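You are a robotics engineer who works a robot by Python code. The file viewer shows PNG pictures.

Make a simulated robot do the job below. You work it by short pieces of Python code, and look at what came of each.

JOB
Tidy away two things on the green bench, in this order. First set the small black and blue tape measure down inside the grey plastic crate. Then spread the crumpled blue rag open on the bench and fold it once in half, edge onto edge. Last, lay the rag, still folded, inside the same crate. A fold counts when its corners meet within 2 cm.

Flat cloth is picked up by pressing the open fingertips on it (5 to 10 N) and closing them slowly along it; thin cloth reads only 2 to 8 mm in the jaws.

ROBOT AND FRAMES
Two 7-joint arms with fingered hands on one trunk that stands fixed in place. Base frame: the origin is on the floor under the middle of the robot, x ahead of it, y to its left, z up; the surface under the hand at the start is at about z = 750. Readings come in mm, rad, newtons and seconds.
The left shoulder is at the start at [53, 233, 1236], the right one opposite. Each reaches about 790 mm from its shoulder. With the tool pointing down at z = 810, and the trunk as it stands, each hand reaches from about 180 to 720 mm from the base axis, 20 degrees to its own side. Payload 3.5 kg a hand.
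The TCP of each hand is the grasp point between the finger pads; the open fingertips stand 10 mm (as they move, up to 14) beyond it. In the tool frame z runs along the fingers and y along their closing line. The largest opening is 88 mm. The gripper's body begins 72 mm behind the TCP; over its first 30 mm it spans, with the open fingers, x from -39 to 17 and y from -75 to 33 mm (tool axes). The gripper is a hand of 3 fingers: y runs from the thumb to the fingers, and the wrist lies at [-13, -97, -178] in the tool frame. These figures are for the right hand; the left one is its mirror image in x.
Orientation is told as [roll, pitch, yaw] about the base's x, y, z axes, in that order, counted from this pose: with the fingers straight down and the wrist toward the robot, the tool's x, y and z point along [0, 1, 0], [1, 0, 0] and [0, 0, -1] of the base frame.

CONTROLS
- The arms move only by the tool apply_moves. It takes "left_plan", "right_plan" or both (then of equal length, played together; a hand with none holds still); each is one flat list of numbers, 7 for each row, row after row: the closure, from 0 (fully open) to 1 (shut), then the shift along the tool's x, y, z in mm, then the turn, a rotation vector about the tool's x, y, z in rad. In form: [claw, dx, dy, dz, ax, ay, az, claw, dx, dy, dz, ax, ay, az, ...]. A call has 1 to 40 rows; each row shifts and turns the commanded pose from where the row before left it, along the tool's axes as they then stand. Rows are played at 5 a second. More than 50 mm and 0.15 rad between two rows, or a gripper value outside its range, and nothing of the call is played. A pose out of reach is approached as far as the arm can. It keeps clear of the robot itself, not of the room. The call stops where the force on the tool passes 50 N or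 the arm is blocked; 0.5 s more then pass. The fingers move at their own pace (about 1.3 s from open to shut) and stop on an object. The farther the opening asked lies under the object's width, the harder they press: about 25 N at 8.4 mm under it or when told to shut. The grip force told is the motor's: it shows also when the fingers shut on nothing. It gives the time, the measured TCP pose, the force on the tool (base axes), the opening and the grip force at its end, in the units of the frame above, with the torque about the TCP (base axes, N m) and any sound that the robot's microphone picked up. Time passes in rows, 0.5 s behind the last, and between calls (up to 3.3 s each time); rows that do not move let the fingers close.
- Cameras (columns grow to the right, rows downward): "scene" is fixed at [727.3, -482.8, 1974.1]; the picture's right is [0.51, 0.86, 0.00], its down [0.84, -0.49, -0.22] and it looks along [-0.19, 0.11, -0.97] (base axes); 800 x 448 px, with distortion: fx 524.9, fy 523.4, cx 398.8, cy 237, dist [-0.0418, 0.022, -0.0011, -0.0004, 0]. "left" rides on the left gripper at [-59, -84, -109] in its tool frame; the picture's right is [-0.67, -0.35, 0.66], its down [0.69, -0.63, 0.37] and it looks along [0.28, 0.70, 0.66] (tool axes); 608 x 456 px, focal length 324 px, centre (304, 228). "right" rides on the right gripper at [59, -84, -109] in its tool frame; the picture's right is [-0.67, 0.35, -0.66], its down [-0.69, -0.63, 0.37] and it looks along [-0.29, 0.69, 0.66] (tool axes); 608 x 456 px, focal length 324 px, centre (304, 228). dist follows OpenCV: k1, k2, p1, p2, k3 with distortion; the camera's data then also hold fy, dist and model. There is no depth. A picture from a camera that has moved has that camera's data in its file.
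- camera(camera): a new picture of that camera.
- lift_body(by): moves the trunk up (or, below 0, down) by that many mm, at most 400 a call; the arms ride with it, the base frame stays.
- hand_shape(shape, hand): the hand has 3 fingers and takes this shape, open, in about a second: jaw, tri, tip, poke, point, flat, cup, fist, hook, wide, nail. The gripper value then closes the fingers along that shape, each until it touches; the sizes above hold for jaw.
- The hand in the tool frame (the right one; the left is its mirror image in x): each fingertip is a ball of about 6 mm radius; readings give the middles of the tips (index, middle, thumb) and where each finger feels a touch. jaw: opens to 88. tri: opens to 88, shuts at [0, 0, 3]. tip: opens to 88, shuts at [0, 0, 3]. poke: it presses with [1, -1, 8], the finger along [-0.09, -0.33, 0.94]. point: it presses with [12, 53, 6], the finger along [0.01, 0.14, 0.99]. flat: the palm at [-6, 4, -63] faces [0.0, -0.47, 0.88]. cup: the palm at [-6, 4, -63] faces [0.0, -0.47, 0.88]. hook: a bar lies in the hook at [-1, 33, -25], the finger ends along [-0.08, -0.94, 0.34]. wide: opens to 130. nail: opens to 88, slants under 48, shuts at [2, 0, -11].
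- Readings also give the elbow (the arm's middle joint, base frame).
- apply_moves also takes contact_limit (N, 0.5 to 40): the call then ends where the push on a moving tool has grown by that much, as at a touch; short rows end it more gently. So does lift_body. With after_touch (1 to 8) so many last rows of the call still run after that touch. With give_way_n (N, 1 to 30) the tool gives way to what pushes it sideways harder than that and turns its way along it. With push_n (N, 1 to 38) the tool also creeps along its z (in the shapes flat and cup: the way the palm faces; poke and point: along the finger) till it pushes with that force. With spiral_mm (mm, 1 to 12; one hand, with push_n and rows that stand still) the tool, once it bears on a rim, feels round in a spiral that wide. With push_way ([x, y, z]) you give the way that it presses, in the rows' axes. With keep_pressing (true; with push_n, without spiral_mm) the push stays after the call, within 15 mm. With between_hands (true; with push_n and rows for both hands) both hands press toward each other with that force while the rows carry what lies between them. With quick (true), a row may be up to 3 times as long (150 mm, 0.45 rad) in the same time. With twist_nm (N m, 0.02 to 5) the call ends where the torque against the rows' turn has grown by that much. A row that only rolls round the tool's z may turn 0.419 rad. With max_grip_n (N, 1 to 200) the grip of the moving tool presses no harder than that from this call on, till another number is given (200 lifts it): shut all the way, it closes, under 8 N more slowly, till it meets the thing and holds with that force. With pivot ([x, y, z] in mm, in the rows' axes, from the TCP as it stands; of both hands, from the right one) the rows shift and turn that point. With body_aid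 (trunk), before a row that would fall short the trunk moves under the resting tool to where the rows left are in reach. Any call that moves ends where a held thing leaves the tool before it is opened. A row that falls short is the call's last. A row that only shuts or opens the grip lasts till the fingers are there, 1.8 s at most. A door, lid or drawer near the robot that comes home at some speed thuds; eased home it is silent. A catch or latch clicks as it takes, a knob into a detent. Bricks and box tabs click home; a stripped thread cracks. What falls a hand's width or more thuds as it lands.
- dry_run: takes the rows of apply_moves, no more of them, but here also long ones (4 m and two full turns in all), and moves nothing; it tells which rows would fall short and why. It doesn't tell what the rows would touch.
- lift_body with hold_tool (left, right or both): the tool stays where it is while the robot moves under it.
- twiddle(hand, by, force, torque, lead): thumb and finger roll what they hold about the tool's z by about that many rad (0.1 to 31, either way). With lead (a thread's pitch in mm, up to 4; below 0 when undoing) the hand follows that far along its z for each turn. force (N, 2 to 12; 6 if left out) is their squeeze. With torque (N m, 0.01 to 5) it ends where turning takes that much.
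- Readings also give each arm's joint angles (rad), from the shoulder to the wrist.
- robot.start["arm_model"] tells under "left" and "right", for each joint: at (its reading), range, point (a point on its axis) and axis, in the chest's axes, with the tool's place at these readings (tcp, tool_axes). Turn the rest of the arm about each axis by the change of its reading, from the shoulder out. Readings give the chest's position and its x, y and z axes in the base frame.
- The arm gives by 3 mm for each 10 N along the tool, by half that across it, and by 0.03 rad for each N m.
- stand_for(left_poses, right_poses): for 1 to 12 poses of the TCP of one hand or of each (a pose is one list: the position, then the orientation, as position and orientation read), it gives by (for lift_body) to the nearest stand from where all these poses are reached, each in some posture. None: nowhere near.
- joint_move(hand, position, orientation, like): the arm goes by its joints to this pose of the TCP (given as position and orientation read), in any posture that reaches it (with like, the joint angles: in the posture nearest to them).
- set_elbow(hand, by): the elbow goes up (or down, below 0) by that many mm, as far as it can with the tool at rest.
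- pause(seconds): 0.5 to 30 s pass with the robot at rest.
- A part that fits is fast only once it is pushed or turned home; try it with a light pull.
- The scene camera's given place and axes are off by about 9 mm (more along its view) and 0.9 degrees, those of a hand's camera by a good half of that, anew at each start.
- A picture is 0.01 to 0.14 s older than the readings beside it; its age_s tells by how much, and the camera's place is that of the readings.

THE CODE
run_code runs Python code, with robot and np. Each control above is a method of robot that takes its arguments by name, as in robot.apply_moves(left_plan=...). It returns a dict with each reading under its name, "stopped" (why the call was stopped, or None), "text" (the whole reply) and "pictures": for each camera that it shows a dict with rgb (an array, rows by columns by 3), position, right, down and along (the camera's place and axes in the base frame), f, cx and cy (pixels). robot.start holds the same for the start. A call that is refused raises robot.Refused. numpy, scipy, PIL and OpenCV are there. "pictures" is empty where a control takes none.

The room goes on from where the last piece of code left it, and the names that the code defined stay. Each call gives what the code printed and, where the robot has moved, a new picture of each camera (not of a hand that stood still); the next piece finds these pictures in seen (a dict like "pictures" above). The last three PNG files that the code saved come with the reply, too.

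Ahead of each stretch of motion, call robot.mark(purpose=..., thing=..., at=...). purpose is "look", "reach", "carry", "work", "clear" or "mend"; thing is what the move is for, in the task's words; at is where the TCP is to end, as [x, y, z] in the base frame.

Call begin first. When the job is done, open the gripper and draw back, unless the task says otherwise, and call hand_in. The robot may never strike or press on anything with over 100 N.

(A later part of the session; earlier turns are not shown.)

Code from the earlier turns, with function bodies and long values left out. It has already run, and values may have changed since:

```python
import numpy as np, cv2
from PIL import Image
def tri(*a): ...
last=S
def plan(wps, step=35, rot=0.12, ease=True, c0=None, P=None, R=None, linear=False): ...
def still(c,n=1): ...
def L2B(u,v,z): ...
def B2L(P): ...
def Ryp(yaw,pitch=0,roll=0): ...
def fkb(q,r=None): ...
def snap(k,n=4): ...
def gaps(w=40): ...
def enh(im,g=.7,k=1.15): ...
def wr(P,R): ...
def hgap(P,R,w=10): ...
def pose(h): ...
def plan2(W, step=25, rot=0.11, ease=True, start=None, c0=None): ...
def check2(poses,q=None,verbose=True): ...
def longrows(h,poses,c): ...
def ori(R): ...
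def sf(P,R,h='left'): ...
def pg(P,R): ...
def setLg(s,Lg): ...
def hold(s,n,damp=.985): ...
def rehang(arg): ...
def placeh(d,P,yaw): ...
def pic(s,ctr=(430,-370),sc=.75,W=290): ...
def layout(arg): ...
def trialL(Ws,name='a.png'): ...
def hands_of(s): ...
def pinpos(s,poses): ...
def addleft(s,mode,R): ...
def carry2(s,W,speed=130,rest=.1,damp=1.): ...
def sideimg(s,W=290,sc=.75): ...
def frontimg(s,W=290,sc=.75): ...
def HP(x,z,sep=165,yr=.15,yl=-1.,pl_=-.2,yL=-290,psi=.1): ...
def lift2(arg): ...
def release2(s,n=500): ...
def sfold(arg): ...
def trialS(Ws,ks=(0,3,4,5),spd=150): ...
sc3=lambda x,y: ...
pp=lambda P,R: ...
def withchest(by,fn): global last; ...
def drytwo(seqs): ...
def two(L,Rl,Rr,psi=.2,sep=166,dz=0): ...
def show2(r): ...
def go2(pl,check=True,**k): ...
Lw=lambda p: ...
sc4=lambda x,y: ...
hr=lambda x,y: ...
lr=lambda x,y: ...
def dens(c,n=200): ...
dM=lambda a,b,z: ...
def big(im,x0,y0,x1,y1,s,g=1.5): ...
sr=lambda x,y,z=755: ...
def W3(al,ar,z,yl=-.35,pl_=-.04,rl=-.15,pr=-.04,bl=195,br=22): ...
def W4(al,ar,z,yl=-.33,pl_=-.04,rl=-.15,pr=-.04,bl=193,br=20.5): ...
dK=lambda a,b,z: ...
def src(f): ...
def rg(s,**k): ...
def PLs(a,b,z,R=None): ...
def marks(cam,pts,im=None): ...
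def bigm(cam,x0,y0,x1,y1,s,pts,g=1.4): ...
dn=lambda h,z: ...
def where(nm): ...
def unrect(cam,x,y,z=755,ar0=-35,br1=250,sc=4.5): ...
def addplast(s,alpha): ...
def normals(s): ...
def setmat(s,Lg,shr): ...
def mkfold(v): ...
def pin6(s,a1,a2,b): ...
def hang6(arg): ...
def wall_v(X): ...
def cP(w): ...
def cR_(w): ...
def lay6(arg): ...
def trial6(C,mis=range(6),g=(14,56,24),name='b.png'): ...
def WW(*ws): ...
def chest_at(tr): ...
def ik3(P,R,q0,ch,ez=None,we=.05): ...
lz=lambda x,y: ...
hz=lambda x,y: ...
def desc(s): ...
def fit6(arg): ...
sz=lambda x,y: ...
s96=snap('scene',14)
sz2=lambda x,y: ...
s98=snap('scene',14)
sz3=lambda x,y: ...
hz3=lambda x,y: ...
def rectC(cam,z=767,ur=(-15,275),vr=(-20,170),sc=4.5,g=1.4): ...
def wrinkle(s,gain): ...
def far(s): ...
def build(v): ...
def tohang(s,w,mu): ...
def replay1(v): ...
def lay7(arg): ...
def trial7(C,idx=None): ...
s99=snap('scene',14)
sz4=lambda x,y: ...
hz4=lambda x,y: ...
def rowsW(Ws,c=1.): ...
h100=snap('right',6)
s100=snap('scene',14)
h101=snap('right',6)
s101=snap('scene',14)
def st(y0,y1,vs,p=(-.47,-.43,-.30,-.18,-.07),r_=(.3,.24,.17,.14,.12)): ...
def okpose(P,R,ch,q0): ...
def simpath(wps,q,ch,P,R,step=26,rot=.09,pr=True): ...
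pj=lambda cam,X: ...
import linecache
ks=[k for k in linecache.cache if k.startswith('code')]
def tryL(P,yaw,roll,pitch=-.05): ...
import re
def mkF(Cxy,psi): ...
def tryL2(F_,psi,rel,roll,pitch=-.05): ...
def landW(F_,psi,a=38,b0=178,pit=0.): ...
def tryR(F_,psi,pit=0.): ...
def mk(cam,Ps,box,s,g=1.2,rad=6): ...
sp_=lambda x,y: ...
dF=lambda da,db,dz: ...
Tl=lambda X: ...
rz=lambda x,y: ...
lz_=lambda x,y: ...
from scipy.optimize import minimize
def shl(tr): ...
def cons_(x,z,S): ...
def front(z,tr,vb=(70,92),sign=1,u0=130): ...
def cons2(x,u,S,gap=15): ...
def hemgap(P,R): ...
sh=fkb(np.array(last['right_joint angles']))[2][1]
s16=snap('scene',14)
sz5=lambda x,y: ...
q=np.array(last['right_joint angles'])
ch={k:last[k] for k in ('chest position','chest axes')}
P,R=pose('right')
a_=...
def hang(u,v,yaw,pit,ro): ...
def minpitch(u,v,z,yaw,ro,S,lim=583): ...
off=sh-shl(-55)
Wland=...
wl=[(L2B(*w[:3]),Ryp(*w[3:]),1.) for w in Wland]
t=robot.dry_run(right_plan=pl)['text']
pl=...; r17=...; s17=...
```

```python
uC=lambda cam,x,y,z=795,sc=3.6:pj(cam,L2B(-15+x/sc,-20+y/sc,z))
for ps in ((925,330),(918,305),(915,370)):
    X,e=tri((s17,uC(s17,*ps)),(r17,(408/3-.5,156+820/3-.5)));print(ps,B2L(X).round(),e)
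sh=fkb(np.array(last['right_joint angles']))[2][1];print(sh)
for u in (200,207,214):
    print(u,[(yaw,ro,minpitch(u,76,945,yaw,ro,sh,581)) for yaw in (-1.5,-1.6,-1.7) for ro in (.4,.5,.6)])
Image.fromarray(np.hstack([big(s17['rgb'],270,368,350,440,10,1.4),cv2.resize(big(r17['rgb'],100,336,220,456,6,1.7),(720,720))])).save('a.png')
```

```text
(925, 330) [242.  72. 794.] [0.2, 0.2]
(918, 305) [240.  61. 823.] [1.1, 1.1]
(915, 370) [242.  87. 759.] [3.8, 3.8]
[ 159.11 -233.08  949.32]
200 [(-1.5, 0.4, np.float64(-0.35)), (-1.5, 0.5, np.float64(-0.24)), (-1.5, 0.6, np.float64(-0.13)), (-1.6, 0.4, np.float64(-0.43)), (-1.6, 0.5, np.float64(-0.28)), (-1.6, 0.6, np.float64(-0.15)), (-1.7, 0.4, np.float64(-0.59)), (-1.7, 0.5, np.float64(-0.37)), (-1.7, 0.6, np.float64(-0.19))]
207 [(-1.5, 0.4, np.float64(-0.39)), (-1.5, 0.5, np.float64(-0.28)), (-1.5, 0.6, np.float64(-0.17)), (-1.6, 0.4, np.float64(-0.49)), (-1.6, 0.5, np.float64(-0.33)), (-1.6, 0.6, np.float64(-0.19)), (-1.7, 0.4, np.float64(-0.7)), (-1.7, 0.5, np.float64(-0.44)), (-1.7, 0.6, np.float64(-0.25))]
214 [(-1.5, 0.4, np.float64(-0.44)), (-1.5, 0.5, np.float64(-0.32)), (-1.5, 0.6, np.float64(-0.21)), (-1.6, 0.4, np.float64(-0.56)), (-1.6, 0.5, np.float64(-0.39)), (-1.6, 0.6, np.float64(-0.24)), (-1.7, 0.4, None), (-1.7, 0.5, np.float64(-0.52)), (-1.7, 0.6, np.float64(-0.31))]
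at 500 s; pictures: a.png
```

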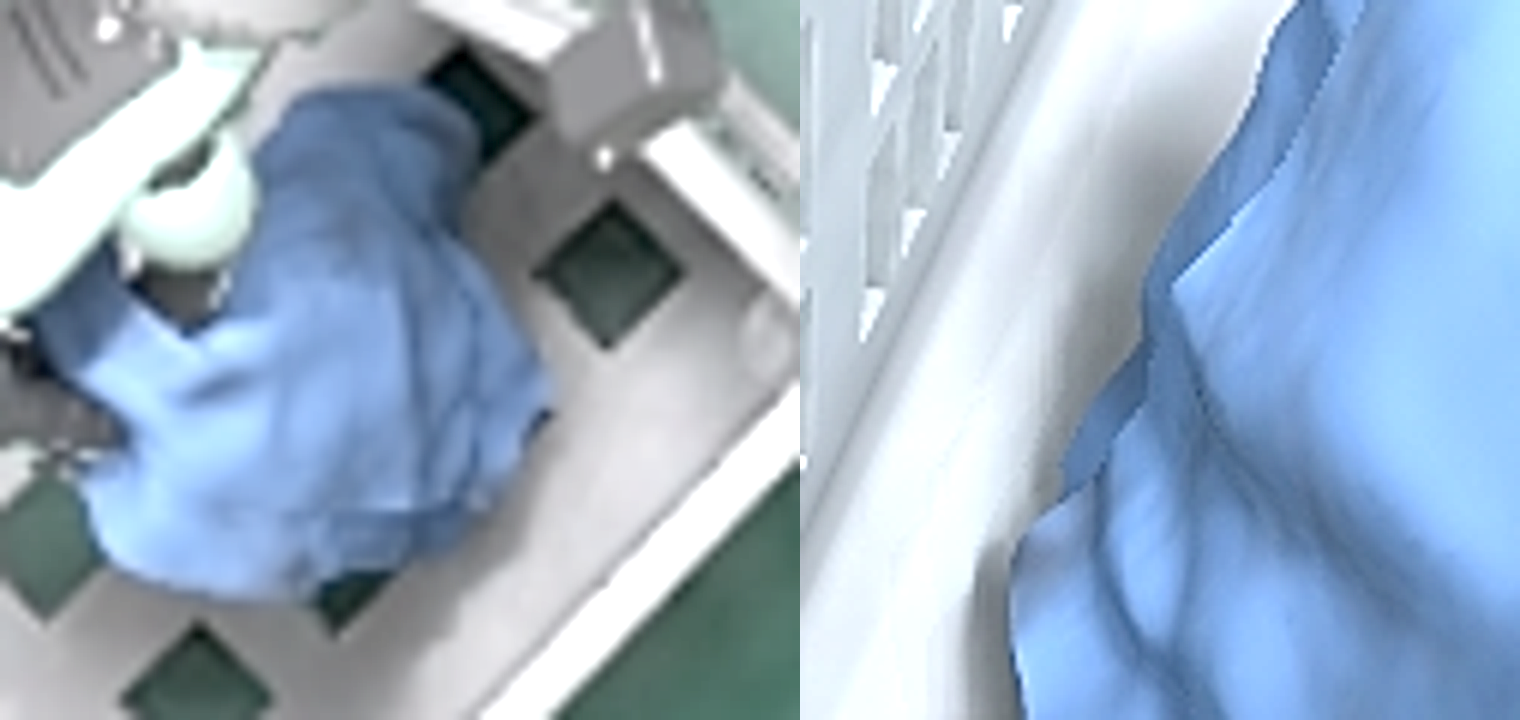

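```python
q=np.array(last['right_joint angles']);ch={k:last[k] for k in ('chest position','chest axes')};P,R=pose('right')
W0=[(203,77,958,-1.58,-.30,.5)]
Wland=[(199,77,945,-1.58,-.28,.5),(186,78,922,-1.56,-.21,.47),(162,79,895,-1.52,-.12,.41),(132,80,871,-1.45,-.04,.32),(103,79,854,-1.38,.02,.2),(80,76,846,-1.32,.06,.1),(63,74,841,-1.28,.085,.04)]
w0=[(L2B(*w[:3]),Ryp(*w[3:]),1.) for w in W0];wl=[(L2B(*w[:3]),Ryp(*w[3:]),1.) for w in Wland]
print([round(wr(*w[:2])) for w in w0+wl])
simpath(w0+wl,q,ch,P,R,step=14,rot=.06)
pa=plan(w0,step=6,rot=.04);ga=gaps(14);pb=plan(wl,step=14,rot=.06,P=w0[0][0],R=w0[0][1]);gb=gaps(14);print(ga,gb,[round(wr(*p)) for p in plan.poses])
pl=pa+still(1.,1)+pb;t=robot.dry_run(right_plan=pl)['text'];print(len(pl)//7,t[:300])
if 'every row is in reach' in t and min(gb)>=14:
    r=go2(dict(right_plan=pl),max_grip_n=14);print(B2L(pose('right')[0]),last['trunk travel left (down, up)'])
    r18=snap('right',3);r18=snap('right',6);s18=snap('scene',14)
    Image.fromarray(np.vstack([rectC(s18,z=770,ur=(-15,285),vr=(-20,170),sc=3.8,g=1.2),rectC(r18,z=770,ur=(-15,285),vr=(-20,170),sc=3.8,g=1.4)])).save('b.png')
    Image.fromarray(big(r18['rgb'],0,56,400,456,3,1.3)).save('a.png')
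```

```text
[583, 580, 578, 576, 576, 580, 581, 579]
 n 17 err 0.0 press 178 wall 50 margin 0.44 hand 18 elbow [[392, -424, 982], [378, -442, 947], [357, -461, 937], [345, -472, 941]] ([342, -474, 939], 581) [ 1.39  1.25  0.22  0.55  0.76 -1.77  1.1 ]
[65, 64, 62, 61, 60] [55, 46, 39, 34, 30, 25, 22, 19, 18, 18, 18, 19, 19, 19, 19, 20] [581, 579, 578, 577, 577, 576, 576, 576, 576, 577, 579, 580, 580, 581, 580, 579]
22 every row is in reach
right fingertips at the last pose, as now bent (base frame): [[592.0, -736.0, 838.0], [578.0, -741.0, 837.0], [583.0, -727.0, 841.0]]
t 505.2 stopped None
  left P [519.4, 110.9, 960.1] o [0.001, -0.081, -0.199] F [0.6, 0.8, -0.4] w 85.2 g 0.1 elbow [355.5, 425.4, 1077.1] q [2.24, 1.31, -1.15, 2.21, 2.0, -1.78, 1.82]
  right P [584.7, -729.9, 840.7] o [0.044, 0.091, -1.281] F [-0.5, -0.5, -0.4] w 8.0 g 14.4 elbow [338.9, -476.5, 931.8] q [1.36, 1.24, 0.28, 0.62, 0.76, -1.83, 1.13]
[ 64.29  70.5  840.7 ] [-55.0, 399.0]
at 505 s; pictures: scene, right, b.png, a.png
```

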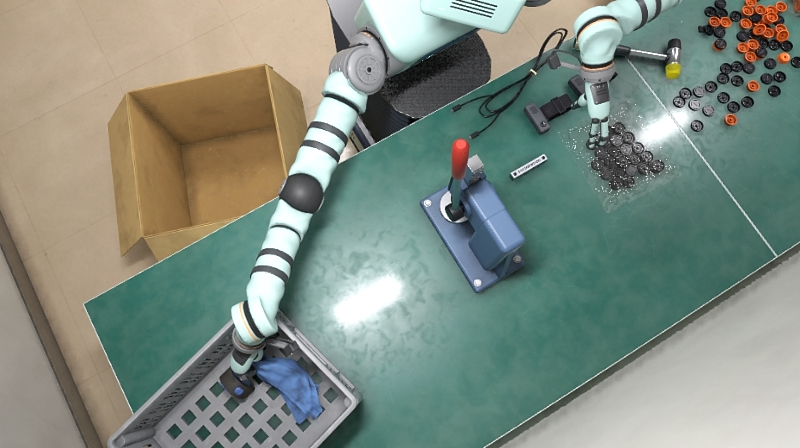

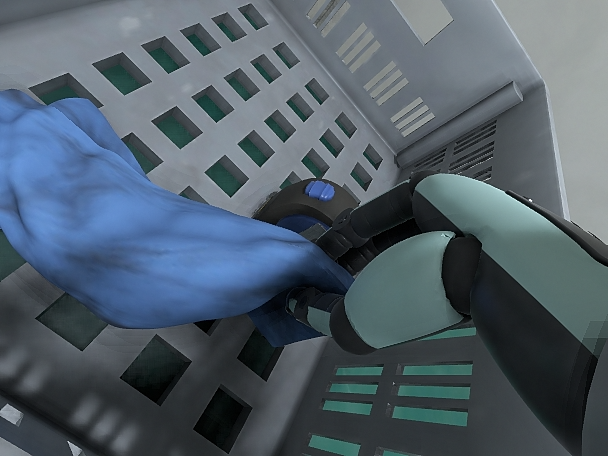

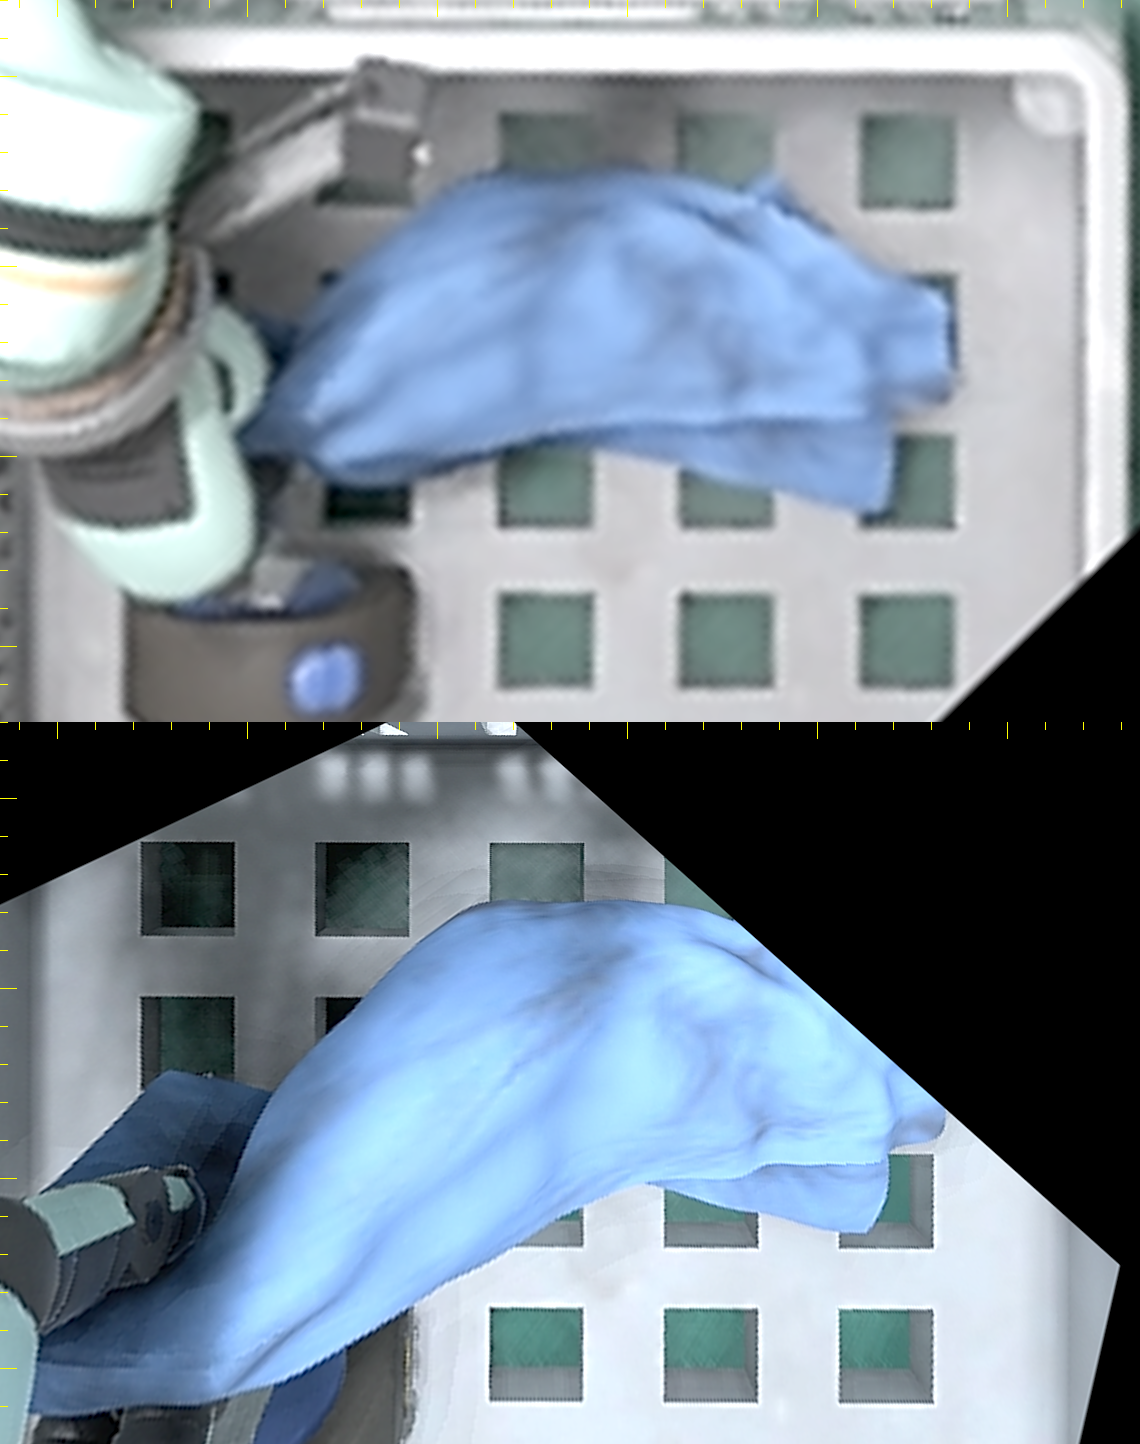

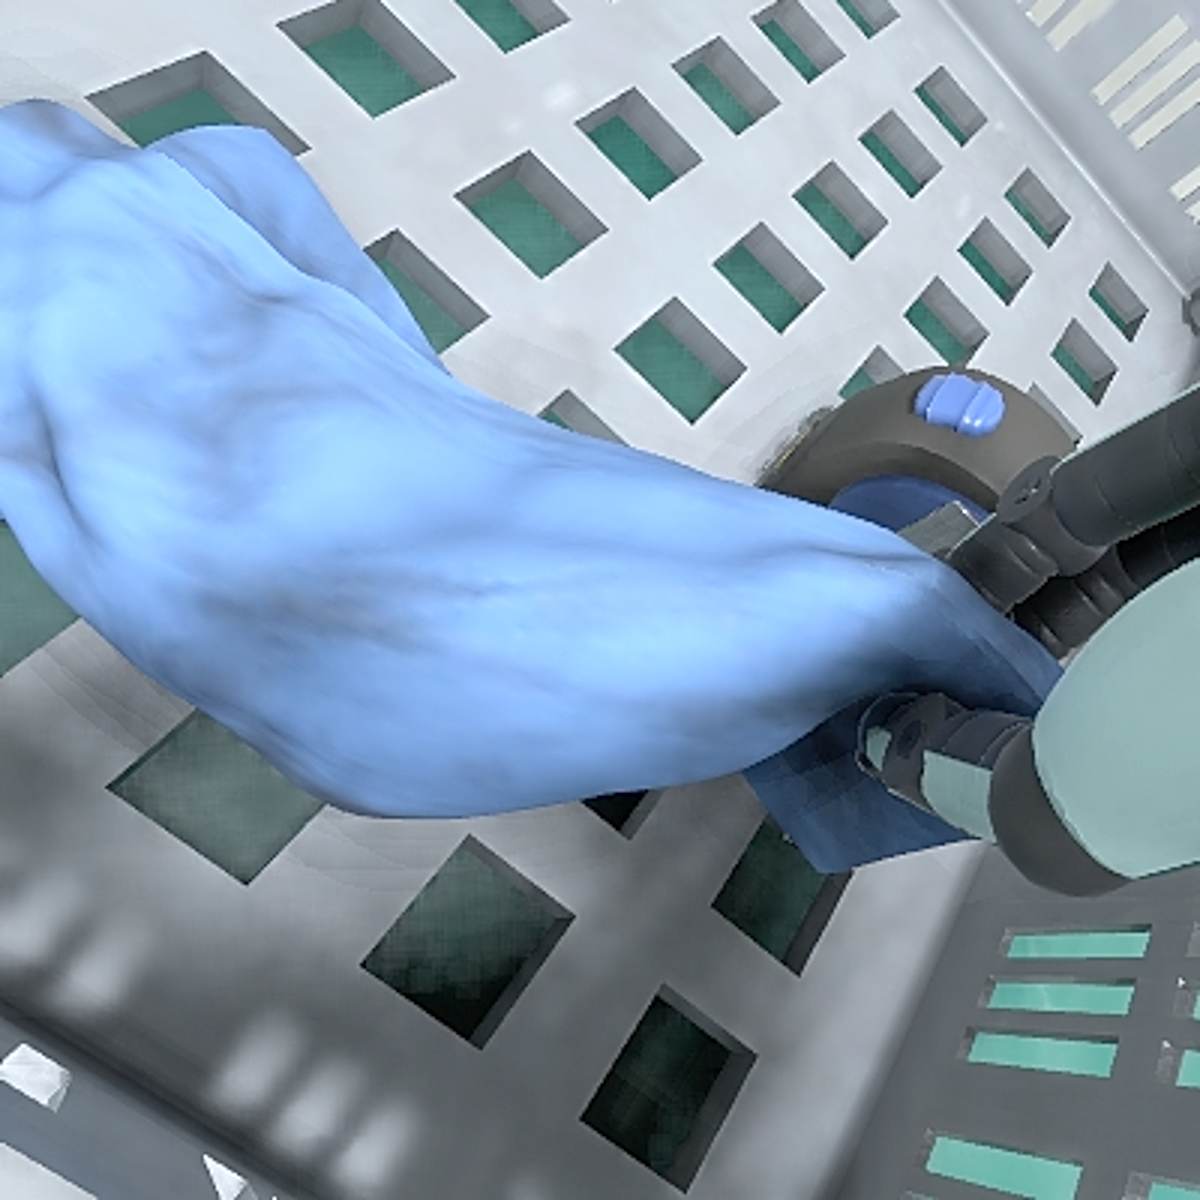

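```python
s18=snap('scene',24);r18=snap('right',10)
Image.fromarray(rectC(s18,z=770,ur=(130,270),vr=(0,135),sc=8,g=1.15)).save('b.png')
im=big(r18['rgb'],0,60,170,230,7,1.0).astype(float);im=np.clip((im-[70,100,140])*[2.2,2.2,2.2],0,255).astype('u1');Image.fromarray(im).save('a.png')
uC2=lambda x,y:pj(s18,L2B(-15+x/3.8,-20+y/3.8,770))
for nm,ps,pr in (('lower tip',(885,512),(268/3,56+128/3)),('top kink',(868,415),(148/3,56+150/3)),('tongue',(950,395),(55/3,56+100/3))):
    X,e=tri((s18,uC2(*ps)),(r18,pr));print(nm,B2L(X).round(),e)
```

```text
lower tip [217. 118. 763.] [1.8, 1.8]
top kink [213.  89. 779.] [1.0, 1.0]
tongue [234.  87. 768.] [3.2, 3.2]
at 505 s; pictures: b.png, a.png
```

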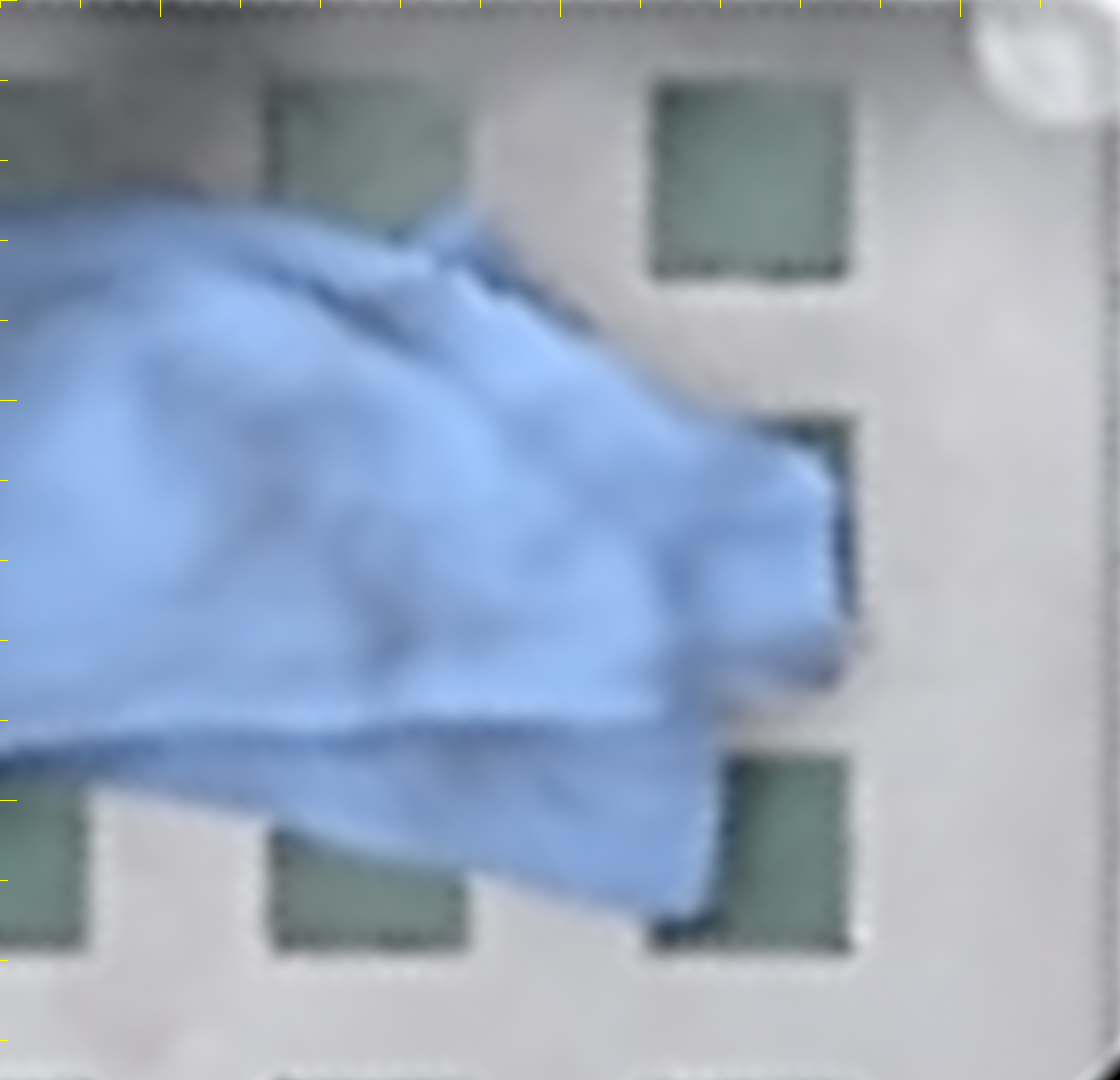

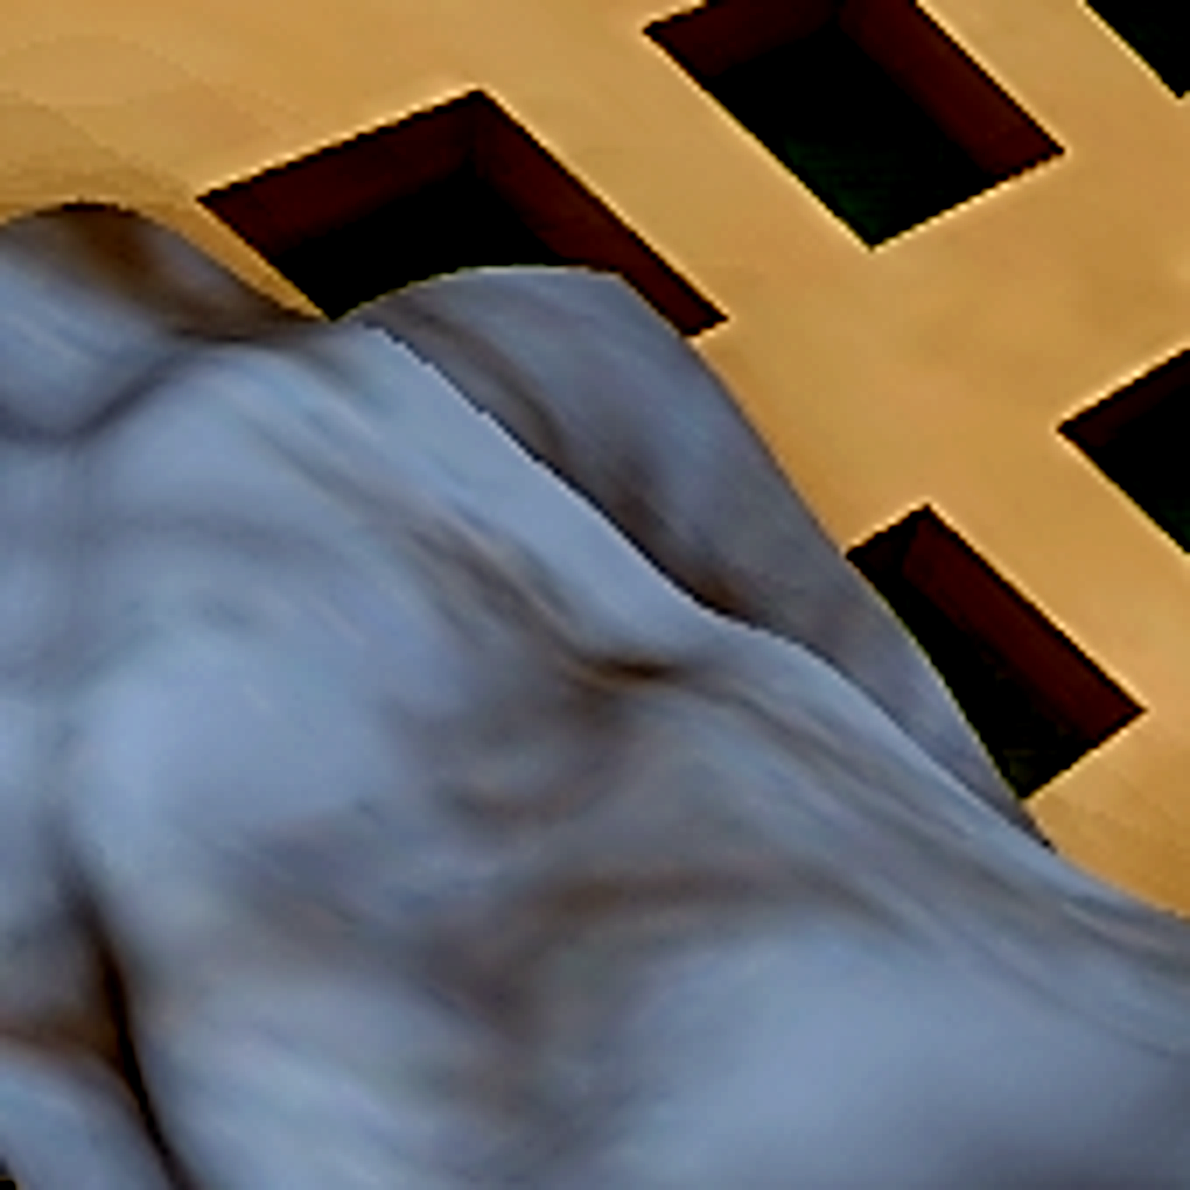

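```python
q=np.array(last['right_joint angles']);ch={k:last[k] for k in ('chest position','chest axes')};P,R=pose('right')
Wu=[(88,76,864,-1.3,.02,.12),(113,76,893,-1.3,-.08,.12),(138,76,928,-1.31,-.2,.14),(162,77,960,-1.33,-.33,.16),(180,78,974,-1.36,-.43,.2),(193,79,970,-1.38,-.48,.22)]
wu=[(L2B(*w[:3]),Ryp(*w[3:]),1.) for w in Wu];print([round(wr(*w[:2])) for w in wu])
simpath(wu,q,ch,P,R,step=15,rot=.06);pl=plan(wu,step=15,rot=.06);print(gaps(14))
robot.mark(purpose='mend',thing='blue rag',at=[float(x) for x in wu[-1][0]])
assert min(gaps(14))>=14
r=go2(dict(right_plan=pl),max_grip_n=14);print(B2L(pose('right')[0]),last['trunk travel left (down, up)'])
r19=snap('right',3);r19=snap('right',6);s19=snap('scene',16)
Image.fromarray(rectC(s19,z=795,ur=(130,280),vr=(0,140),sc=7,g=1.25)).save('b.png')
Image.fromarray(big(r19['rgb'],0,216,320,456,4,1.5)).save('a.png')
```

```text
[578, 579, 579, 581, 581, 582]
 n 15 err 0.0 press 179 wall 52 margin 0.49 hand 18 elbow [[344, -472, 937], [363, -457, 957], [380, -438, 977]] ([393, -423, 976], 582) [ 1.71  1.12 -0.17  0.52  0.25 -1.33  1.34]
[18, 21, 24, 28, 29, 32, 36, 42, 49, 56, 63, 69, 73, 70, 66]
t 508.8 stopped None
  left P [519.3, 111.0, 960.2] o [0.001, -0.082, -0.199] F [-0.1, 0.1, -0.7] w 85.2 g 0.1 elbow [355.5, 425.4, 1077.1] q [2.24, 1.31, -1.15, 2.21, 2.0, -1.79, 1.82]
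  right P [712.0, -704.0, 969.6] o [0.223, -0.484, -1.378] F [-0.5, -0.2, 0.1] w 8.0 g 14.0 elbow [388.1, -424.8, 971.9] q [1.69, 1.12, -0.13, 0.57, 0.25, -1.36, 1.34]
[193.89  79.34 969.6 ] [-55.0, 399.0]
at 512 s; pictures: scene, right, b.png, a.png
```

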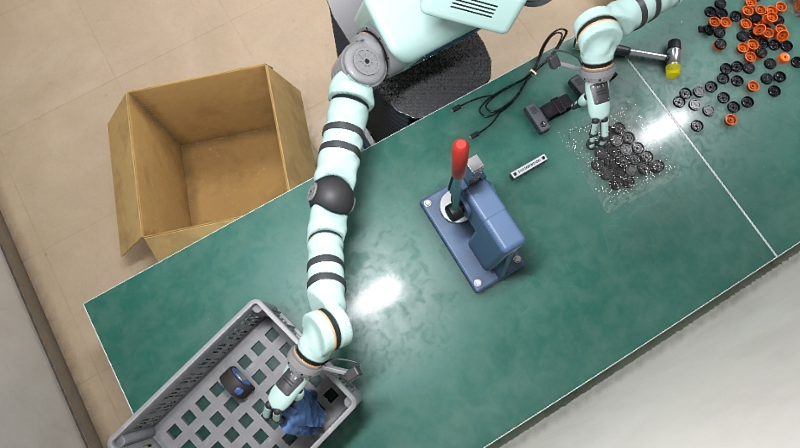

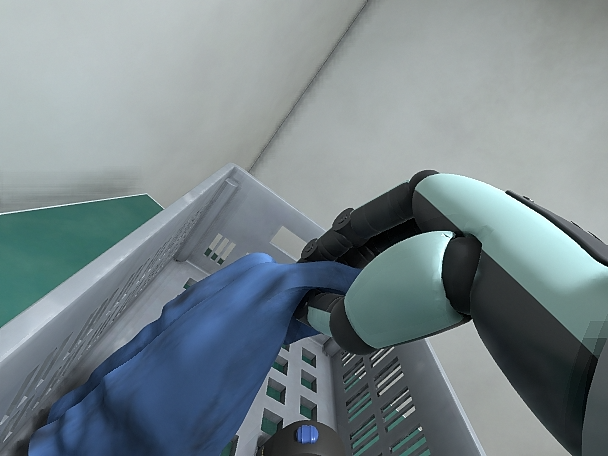

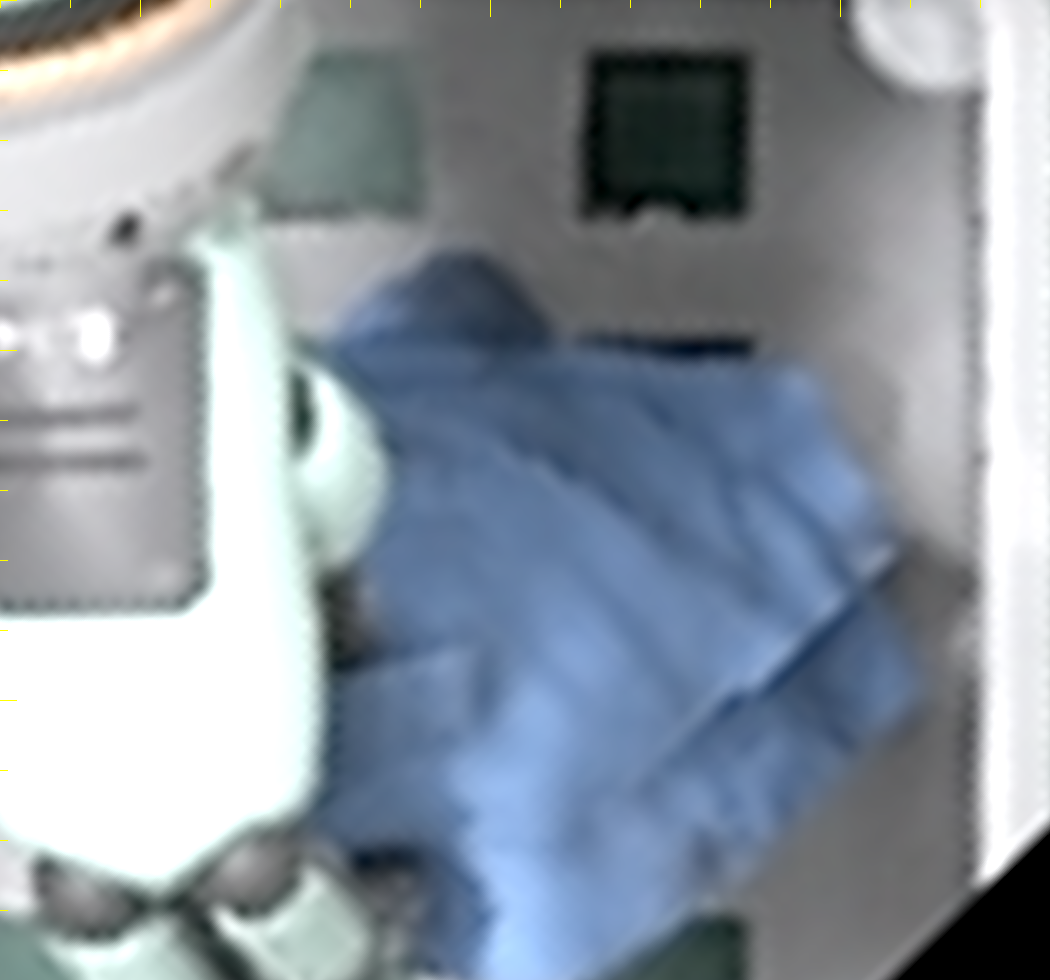

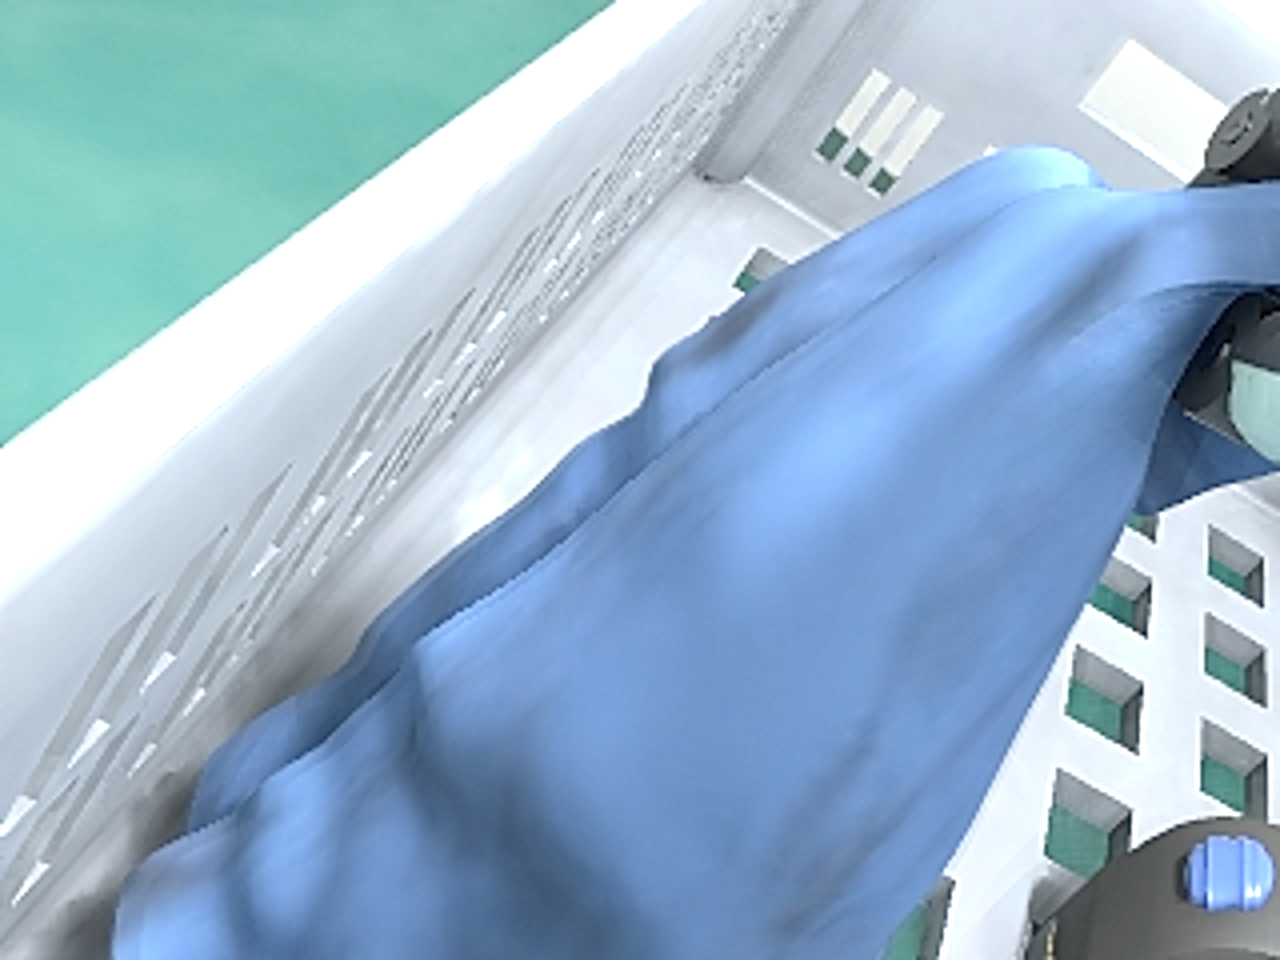

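```python
Wt=np.array([-13,-97,-178.]);aa_=np.array([0,.6,.8])
BODY=[(Wt,44),(Wt+45*aa_,40),(Wt+80*aa_,41),((-11,-50,-87),28),((-11,-20,-87),28),((-8,8,-80),25),((62,-90,-116),23),((35,-72,-120),12),((0,-40,-55),17),((-3,30,-55),18)]
BP=np.array([p for p,_ in BODY],float);BR=np.array([r_ for _,r_ in BODY],float)
def reachfloor(u,v,tip,S,gap=8,z=772,shift=np.zeros(3),yb=(-1.9,.6)):
    T_=L2B(u,v,z);tip=np.array(tip,float);best=None
    def parts(x):
        R=Ryp(*x);P=T_-R@tip;W_=P+R@Wt;d=(S-shift+[0,0,140])-W_;d/=np.linalg.norm(d)
        X=np.vstack([P+BP@R.T,W_+np.outer([40,80,120,160],d)]);return wall_v(X)-np.r_[BR,[42]*4]-gap,np.linalg.norm(W_+shift-S)
    for y0 in (-1.3,-.8,-.3,.2):
      for r0 in (0,.3):
        s=minimize(lambda x:parts(x)[1]/100,[y0,.15,r0],bounds=[yb,(-.5,.6),(-.6,.7)],constraints={'type':'ineq','fun':lambda x:parts(x)[0]/20},method='SLSQP',options=dict(maxiter=200))
        if parts(s.x)[0].min()>-.5 and (best is None or s.fun<best.fun): best=s
    return None if best is None else (round(best.fun*100),best.x.round(2).tolist())
for tr in (-55,0):
    S=shl(tr);print(tr,S.round())
    for u,v in ((150,100),(165,100),(180,90),(180,115),(200,100),(220,110)):
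        print('  ',(u,v),reachfloor(u,v,(12,53,6),S))
qs=np.array([1.4,1.25,.2,.05,.76,-1.7,1.1])
for q4 in (.05,.2,.35,.5,.6):
    qs[3]=q4;pts=fkb(qs)[2];print(q4,round(np.linalg.norm(pts[5]-pts[1])),end='; ')
```

```text
-55 [ 161. -232.  953.]
   (150, 100) (593, [-1.16, 0.32, 0.49])
   (165, 100) (599, [-1.16, 0.32, 0.5])
   (180, 90) (604, [-1.1, 0.35, 0.53])
   (180, 115) (609, [-1.24, 0.26, 0.45])
   (200, 100) (615, [-1.16, 0.32, 0.5])
   (220, 110) (627, [-1.21, 0.28, 0.47])
0 [ 194. -232.  876.]
   (150, 100) (582, [-1.17, 0.32, 0.45])
   (165, 100) (588, [-1.17, 0.32, 0.45])
   (180, 90) (593, [-1.11, 0.35, 0.48])
   (180, 115) (597, [-1.25, 0.26, 0.4])
   (200, 100) (602, [-1.17, 0.32, 0.45])
   (220, 110) (614, [-1.23, 0.28, 0.42])
0.05 588; 0.2 590; 0.35 588; 0.5 583; 0.6 578;
at 512 s; pictures: none, as the robot has not moved
```

```python
for tr in (-55,-25,0):
    S=shl(tr);print(tr,S.round())
    for u,v in ((165,100),(180,90),(180,115),(200,100),(220,110)):
        print('  ',(u,v),'flat',reachfloor(u,v,(3,89,-16),S),'wide',reachfloor(u,v,(5,73,-11),S))
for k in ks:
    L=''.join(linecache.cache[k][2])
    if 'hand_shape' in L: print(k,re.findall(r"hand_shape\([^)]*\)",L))
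```

```text
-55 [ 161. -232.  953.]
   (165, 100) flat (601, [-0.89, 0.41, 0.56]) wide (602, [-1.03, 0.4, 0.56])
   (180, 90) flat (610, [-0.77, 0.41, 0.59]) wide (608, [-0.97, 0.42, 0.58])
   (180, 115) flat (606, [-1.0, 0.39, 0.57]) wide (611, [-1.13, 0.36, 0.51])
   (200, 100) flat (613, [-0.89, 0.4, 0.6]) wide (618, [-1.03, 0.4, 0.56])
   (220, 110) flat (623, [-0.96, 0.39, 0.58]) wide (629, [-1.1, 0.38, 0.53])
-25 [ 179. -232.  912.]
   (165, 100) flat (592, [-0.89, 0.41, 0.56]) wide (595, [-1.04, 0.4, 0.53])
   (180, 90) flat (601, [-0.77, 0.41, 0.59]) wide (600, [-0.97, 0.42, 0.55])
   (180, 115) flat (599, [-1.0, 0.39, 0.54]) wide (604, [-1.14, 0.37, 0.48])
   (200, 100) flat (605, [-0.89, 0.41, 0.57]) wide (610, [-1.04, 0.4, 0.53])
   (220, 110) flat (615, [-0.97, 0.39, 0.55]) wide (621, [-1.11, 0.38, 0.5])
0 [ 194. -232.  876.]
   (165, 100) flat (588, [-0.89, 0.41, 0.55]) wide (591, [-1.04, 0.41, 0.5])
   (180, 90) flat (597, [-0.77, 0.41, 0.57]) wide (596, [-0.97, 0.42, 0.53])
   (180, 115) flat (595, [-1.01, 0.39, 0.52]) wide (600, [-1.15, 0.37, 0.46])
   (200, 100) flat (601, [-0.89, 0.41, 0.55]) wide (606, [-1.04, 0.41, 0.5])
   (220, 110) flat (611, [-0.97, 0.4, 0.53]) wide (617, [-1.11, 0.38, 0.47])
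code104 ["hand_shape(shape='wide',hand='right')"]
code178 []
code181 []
at 512 s; pictures: none, as the robot has not moved
```

```python
Wl5=[(193,80,957,-1.38,-.46,.23),(184,80,946,-1.38,-.41,.21),(165,80,936,-1.37,-.33,.17),(145,80,916,-1.34,-.225,.14),(128,79,894,-1.32,-.13,.13),(121,79,885,-1.31,-.1,.13)]
pl=rowsW(Wl5);print(gaps(14),[round(wr(*p)) for p in plan.poses])
robot.mark(purpose='carry',thing='blue rag',at=[float(x) for x in L2B(63,74,841)])
assert min(gaps(14))>=14
r=go2(dict(right_plan=pl),max_grip_n=14);print(B2L(pose('right')[0]),last['trunk travel left (down, up)'])
r20=snap('right',3);r20=snap('right',6);s20=snap('scene',16)
Image.fromarray(np.vstack([rectC(s20,z=770,ur=(60,280),vr=(-10,145),sc=4.8,g=1.2),rectC(r20,z=770,ur=(60,280),vr=(-10,145),sc=4.8,g=1.4)])).save('b.png')
Image.fromarray(big(r20['rgb'],0,156,330,456,4,1.4)).save('a.png')
```

```text
[55, 49, 46, 38, 30, 29] [581, 581, 581, 581, 581, 580]
t 513.4 stopped None
  left P [519.3, 111.0, 960.2] o [0.0, -0.082, -0.199] F [-0.1, -0.1, -0.4] w 85.2 g 0.0 elbow [355.5, 425.4, 1077.1] q [2.24, 1.31, -1.15, 2.21, 2.0, -1.78, 1.82]
  right P [641.0, -722.6, 886.0] o [0.131, -0.097, -1.317] F [0.2, -0.4, -0.5] w 8.0 g 13.6 elbow [359.2, -453.9, 947.8] q [1.51, 1.19, 0.16, 0.59, 0.57, -1.64, 1.18]
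[120.5   78.42 886.  ] [-55.0, 399.0]
at 514 s; pictures: scene, right, b.png, a.png
```

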